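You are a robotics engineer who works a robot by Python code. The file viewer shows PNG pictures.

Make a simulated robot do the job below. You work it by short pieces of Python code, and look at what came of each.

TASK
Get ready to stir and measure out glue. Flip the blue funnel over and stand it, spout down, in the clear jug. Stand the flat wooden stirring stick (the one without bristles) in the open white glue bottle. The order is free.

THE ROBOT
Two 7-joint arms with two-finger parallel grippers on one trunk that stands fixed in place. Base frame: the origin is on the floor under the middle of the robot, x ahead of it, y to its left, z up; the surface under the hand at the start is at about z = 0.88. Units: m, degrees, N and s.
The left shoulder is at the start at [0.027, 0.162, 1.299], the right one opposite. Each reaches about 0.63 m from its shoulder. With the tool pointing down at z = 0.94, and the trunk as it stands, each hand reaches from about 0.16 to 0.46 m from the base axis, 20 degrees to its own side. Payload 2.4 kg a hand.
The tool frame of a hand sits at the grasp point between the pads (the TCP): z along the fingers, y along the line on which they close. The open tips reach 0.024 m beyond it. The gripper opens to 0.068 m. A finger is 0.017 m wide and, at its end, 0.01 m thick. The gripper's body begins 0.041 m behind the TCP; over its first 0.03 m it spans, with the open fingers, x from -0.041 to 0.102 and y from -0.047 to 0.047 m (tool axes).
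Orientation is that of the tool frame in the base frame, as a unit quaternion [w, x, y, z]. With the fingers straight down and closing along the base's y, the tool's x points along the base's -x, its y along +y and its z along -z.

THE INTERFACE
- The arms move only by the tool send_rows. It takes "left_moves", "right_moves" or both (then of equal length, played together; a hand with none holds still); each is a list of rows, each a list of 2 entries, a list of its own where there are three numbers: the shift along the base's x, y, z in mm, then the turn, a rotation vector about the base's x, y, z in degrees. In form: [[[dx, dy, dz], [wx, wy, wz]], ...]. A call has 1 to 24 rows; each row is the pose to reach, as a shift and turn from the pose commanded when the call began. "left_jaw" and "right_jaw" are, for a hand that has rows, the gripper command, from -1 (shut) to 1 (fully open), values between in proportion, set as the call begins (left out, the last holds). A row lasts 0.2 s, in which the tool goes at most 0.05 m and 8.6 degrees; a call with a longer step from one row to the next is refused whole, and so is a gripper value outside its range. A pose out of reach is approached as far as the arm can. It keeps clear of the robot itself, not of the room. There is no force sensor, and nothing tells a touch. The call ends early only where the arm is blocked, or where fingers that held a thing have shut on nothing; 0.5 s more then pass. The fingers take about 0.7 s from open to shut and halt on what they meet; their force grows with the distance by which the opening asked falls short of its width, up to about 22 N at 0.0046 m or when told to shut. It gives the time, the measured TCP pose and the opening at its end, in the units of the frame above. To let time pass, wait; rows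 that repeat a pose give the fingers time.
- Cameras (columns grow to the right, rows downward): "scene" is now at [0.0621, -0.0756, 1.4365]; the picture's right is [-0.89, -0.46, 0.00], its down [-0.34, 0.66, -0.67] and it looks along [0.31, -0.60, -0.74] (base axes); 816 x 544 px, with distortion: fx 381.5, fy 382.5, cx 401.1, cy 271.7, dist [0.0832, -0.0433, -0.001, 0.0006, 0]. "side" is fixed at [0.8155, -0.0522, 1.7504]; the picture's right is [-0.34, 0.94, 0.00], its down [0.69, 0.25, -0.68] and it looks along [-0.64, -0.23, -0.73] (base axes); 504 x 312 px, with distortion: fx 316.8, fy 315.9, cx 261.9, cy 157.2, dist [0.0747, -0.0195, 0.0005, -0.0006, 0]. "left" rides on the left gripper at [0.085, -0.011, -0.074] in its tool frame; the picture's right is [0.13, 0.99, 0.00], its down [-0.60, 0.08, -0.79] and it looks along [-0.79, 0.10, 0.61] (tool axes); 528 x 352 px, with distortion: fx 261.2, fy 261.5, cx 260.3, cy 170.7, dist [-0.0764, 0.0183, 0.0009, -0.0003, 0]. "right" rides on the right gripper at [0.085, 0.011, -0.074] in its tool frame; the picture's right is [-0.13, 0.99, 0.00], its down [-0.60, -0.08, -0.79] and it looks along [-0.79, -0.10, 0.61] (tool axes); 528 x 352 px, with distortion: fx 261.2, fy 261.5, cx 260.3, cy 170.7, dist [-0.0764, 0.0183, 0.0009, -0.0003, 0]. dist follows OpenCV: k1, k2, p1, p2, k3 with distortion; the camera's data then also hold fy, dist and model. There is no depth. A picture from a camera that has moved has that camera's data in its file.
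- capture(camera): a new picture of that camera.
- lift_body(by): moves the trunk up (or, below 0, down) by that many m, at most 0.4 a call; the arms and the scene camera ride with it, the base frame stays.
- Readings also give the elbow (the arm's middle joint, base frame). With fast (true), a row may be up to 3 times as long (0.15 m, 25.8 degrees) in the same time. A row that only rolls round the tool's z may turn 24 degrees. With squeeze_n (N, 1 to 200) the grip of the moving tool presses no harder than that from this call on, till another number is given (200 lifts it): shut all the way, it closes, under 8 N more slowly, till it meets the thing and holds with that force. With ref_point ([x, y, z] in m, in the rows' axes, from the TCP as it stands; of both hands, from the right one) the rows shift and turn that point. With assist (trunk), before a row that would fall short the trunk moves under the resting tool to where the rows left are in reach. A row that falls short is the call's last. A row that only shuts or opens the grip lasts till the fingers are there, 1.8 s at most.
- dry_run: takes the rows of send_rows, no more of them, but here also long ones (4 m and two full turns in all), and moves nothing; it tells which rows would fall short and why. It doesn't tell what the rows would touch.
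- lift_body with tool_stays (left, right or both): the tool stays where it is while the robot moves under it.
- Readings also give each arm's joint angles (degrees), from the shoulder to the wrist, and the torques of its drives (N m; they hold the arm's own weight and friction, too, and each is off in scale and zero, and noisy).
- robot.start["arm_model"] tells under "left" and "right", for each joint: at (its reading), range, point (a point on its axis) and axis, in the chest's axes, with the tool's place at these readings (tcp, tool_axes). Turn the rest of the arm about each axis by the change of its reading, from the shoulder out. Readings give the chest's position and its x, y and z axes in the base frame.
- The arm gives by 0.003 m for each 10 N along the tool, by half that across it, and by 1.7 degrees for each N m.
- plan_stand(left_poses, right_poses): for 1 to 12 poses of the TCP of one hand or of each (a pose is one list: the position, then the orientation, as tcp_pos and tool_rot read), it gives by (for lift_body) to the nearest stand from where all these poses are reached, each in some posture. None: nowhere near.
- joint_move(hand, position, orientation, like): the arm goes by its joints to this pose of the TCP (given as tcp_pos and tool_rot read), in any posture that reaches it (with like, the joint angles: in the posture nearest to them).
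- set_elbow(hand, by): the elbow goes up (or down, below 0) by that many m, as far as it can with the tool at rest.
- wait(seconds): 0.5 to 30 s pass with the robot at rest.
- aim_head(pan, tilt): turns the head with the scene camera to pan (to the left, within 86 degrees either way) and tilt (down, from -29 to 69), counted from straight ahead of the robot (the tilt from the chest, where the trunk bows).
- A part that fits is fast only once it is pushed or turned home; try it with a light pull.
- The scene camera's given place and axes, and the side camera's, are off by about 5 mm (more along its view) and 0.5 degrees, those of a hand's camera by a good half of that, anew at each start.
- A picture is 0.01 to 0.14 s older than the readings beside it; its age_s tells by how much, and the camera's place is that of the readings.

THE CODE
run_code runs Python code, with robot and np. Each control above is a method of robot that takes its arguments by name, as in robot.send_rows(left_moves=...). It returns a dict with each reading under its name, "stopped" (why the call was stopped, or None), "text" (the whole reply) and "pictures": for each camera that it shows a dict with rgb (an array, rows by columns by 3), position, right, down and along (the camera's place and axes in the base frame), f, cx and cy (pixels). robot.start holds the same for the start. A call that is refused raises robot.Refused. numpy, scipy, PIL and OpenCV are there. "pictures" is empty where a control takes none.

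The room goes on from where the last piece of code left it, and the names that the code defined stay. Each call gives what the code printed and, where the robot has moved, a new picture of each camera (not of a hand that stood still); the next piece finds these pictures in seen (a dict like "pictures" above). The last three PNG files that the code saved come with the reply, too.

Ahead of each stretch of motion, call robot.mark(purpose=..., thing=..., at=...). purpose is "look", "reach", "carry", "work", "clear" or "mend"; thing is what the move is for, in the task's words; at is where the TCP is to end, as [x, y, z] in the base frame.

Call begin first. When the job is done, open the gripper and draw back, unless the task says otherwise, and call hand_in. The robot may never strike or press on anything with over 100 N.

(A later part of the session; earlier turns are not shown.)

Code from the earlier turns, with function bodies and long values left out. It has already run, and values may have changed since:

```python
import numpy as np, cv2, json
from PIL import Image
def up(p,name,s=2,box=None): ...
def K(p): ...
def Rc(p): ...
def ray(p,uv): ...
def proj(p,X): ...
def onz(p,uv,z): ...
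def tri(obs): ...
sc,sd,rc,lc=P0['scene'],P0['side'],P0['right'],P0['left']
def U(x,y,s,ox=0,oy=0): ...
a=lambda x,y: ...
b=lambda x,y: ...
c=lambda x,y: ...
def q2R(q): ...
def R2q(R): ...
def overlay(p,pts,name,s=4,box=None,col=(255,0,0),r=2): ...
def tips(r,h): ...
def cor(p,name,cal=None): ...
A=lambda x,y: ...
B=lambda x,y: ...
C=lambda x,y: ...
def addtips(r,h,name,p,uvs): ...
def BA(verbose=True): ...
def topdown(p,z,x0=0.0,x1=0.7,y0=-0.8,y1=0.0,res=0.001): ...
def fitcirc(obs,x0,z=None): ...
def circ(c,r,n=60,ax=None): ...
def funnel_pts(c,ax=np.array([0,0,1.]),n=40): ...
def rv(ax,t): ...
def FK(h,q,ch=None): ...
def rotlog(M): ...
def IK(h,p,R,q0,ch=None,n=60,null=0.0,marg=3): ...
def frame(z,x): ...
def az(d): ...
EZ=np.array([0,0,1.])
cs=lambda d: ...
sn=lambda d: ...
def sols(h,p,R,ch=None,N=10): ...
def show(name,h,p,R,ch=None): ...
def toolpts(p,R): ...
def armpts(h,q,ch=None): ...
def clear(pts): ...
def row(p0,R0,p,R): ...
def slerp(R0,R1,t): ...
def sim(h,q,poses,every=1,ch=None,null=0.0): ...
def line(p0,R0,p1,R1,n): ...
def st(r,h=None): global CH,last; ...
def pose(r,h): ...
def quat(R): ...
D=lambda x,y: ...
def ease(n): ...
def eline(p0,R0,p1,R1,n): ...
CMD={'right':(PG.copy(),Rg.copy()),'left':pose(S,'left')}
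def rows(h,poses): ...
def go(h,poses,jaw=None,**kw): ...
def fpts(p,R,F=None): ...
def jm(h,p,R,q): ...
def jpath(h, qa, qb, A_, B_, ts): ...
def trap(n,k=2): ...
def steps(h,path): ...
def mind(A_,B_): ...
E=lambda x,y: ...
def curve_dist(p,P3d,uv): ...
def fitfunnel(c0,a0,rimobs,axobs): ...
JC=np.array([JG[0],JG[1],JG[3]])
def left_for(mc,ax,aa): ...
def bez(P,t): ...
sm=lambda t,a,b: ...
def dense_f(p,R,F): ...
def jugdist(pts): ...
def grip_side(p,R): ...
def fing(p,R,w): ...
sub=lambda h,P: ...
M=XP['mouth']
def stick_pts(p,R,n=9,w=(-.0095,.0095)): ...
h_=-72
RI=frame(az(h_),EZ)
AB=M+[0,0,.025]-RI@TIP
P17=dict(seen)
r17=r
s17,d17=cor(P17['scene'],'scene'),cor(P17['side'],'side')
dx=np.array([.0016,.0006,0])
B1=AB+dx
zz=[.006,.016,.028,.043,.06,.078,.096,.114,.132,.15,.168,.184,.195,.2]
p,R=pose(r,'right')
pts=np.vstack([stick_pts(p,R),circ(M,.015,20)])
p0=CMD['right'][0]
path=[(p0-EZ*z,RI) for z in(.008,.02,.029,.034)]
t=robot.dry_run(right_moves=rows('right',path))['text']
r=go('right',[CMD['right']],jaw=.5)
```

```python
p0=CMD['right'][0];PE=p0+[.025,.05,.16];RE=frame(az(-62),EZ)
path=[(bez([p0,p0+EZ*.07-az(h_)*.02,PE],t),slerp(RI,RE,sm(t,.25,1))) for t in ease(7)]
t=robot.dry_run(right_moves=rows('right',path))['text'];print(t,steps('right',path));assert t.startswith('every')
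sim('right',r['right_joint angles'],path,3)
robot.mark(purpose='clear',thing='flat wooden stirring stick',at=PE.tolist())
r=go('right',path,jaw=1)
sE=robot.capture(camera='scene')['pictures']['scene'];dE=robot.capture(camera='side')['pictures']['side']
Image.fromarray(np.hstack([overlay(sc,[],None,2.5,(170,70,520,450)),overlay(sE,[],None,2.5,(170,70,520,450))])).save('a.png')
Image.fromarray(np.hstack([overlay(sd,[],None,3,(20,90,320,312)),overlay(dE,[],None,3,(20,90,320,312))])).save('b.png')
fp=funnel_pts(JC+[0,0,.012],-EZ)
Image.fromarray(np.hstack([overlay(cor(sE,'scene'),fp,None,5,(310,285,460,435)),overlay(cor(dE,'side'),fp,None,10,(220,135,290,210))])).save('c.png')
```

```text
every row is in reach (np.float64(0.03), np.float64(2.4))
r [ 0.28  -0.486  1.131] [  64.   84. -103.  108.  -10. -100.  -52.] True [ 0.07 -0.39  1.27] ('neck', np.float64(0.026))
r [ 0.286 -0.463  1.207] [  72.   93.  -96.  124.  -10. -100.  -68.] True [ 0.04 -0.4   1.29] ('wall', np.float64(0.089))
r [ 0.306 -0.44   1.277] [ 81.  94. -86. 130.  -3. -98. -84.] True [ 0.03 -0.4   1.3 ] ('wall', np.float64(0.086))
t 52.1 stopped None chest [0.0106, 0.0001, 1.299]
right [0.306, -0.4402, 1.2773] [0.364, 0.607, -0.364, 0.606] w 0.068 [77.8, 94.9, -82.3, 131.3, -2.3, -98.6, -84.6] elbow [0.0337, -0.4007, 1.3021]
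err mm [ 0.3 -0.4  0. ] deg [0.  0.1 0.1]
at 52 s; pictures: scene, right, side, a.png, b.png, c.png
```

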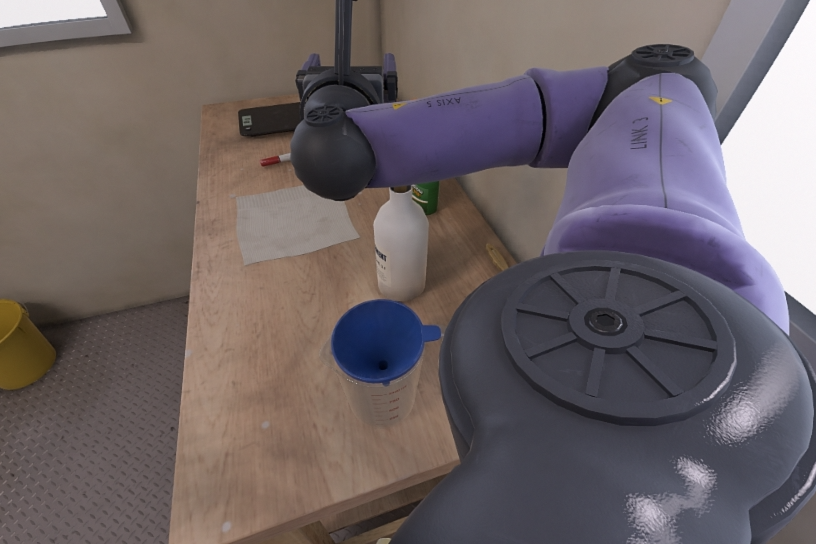

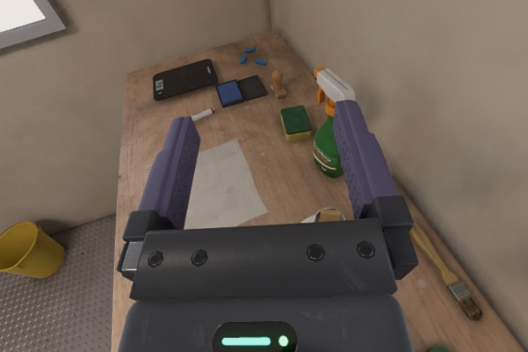

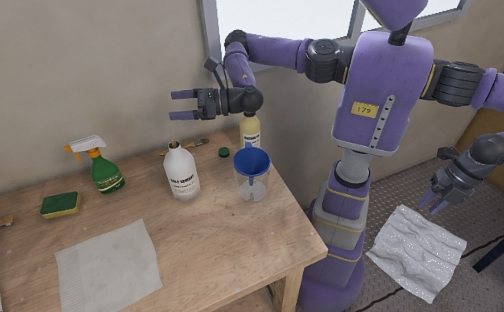

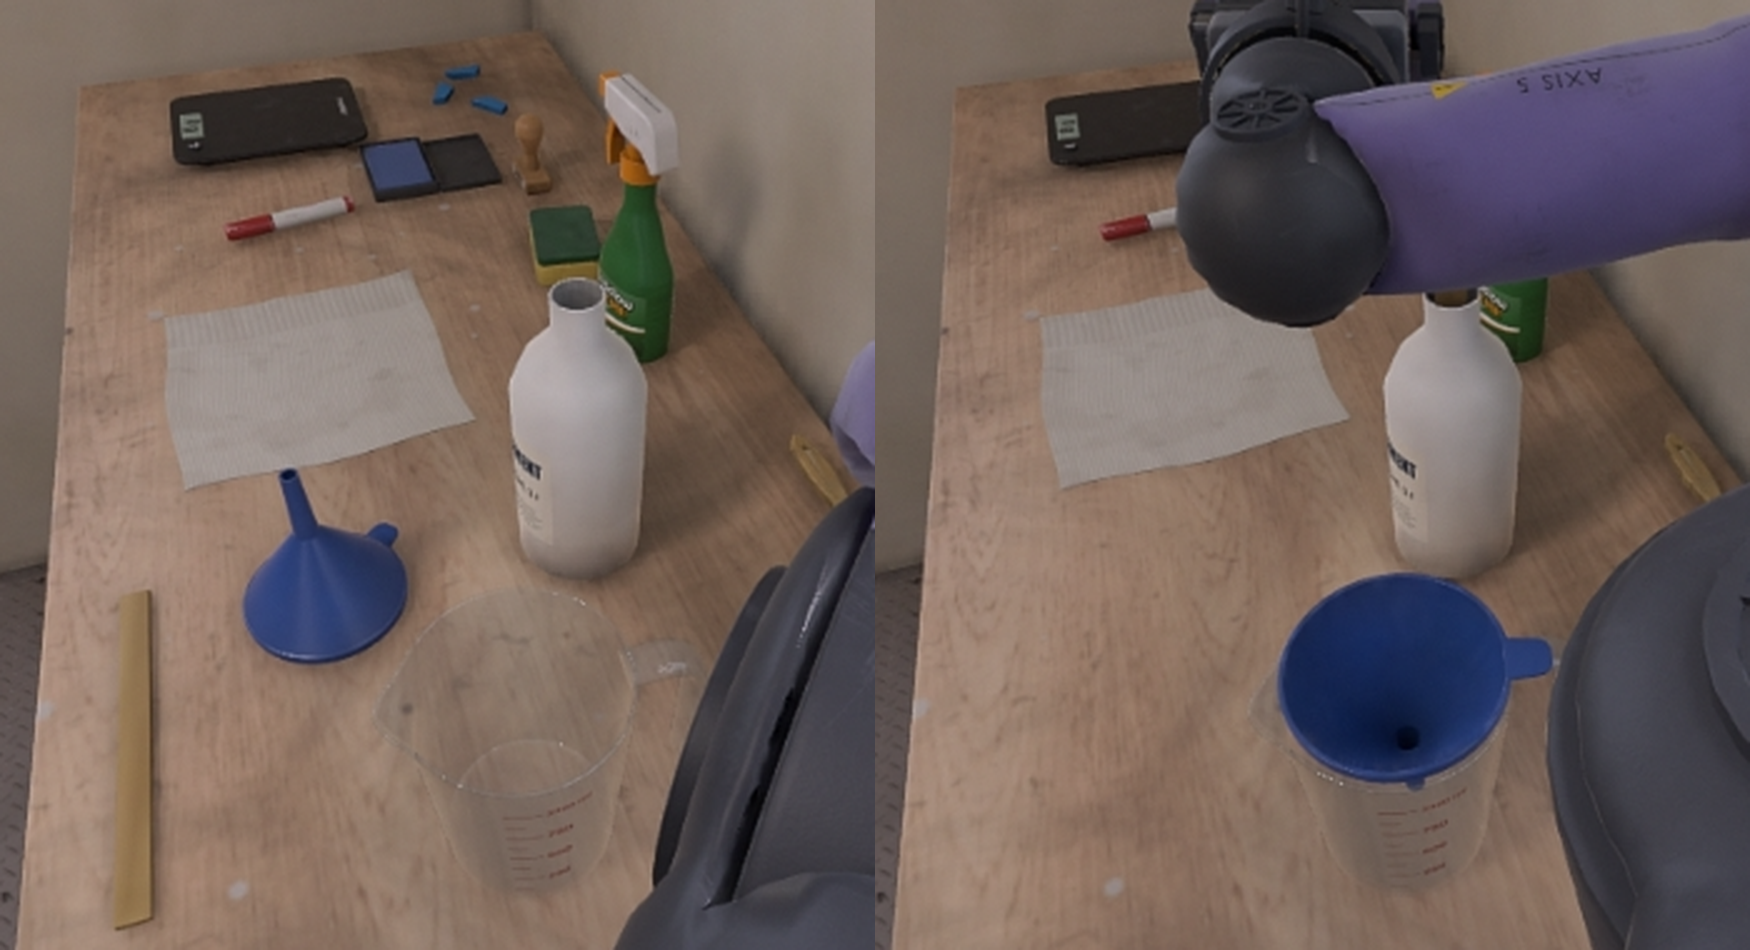

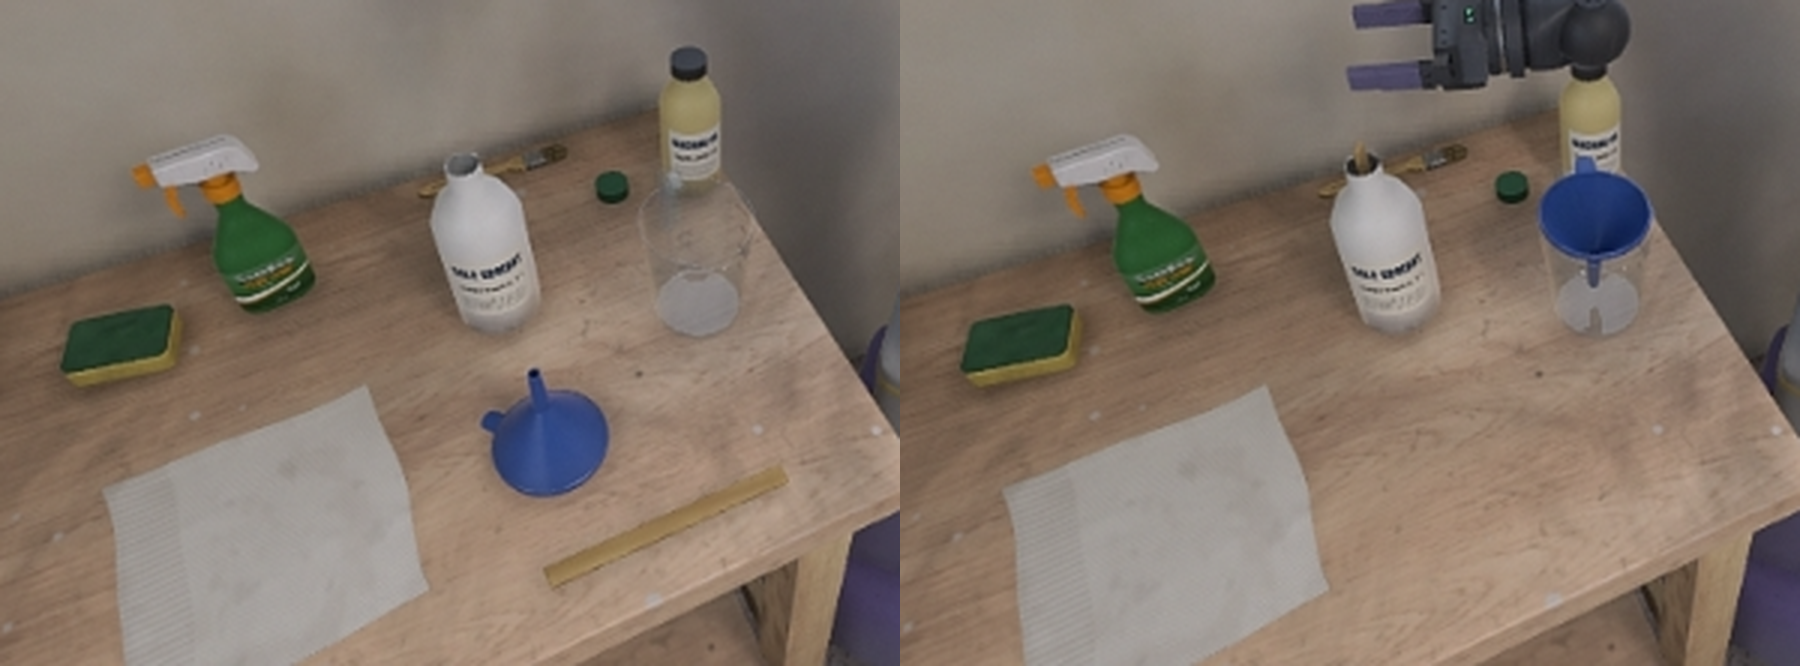

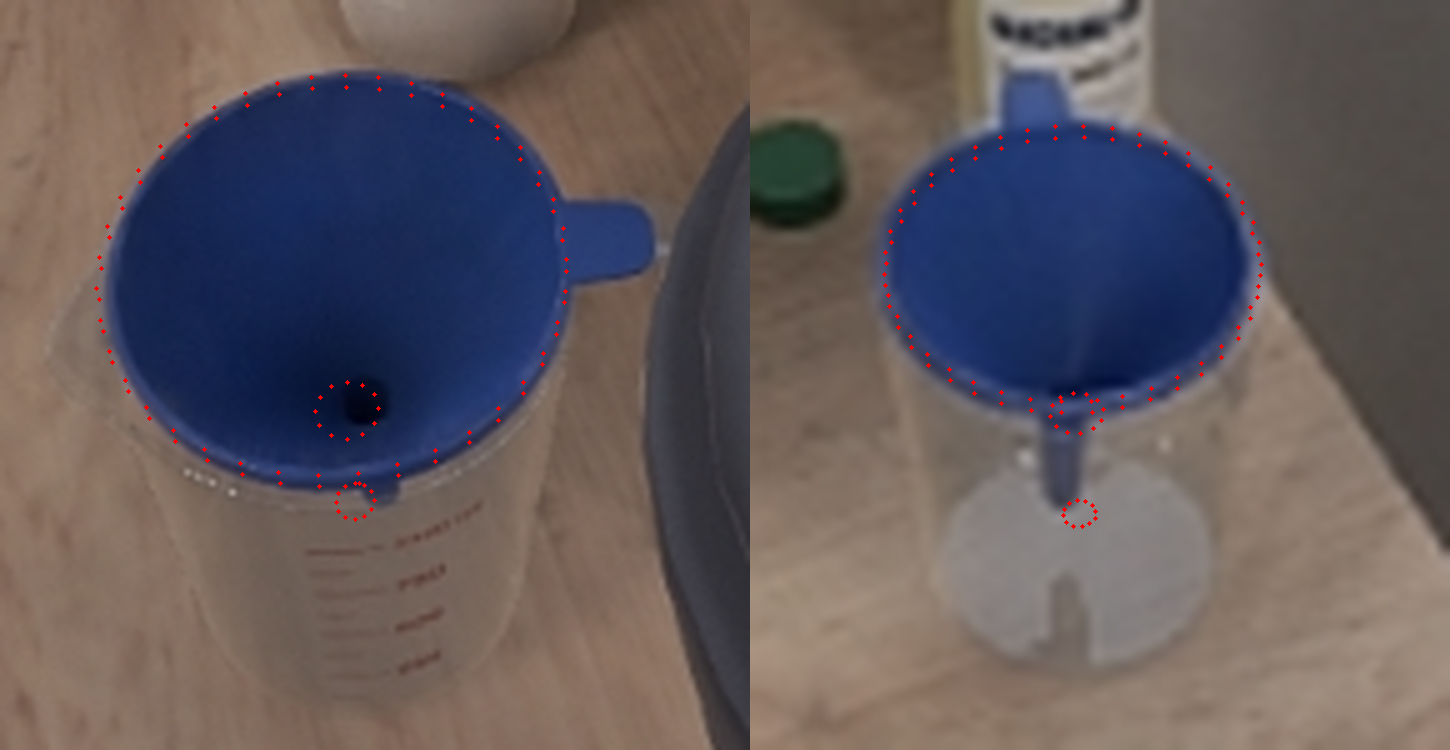

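Request:
hand_in()

```text
Handed in.
```

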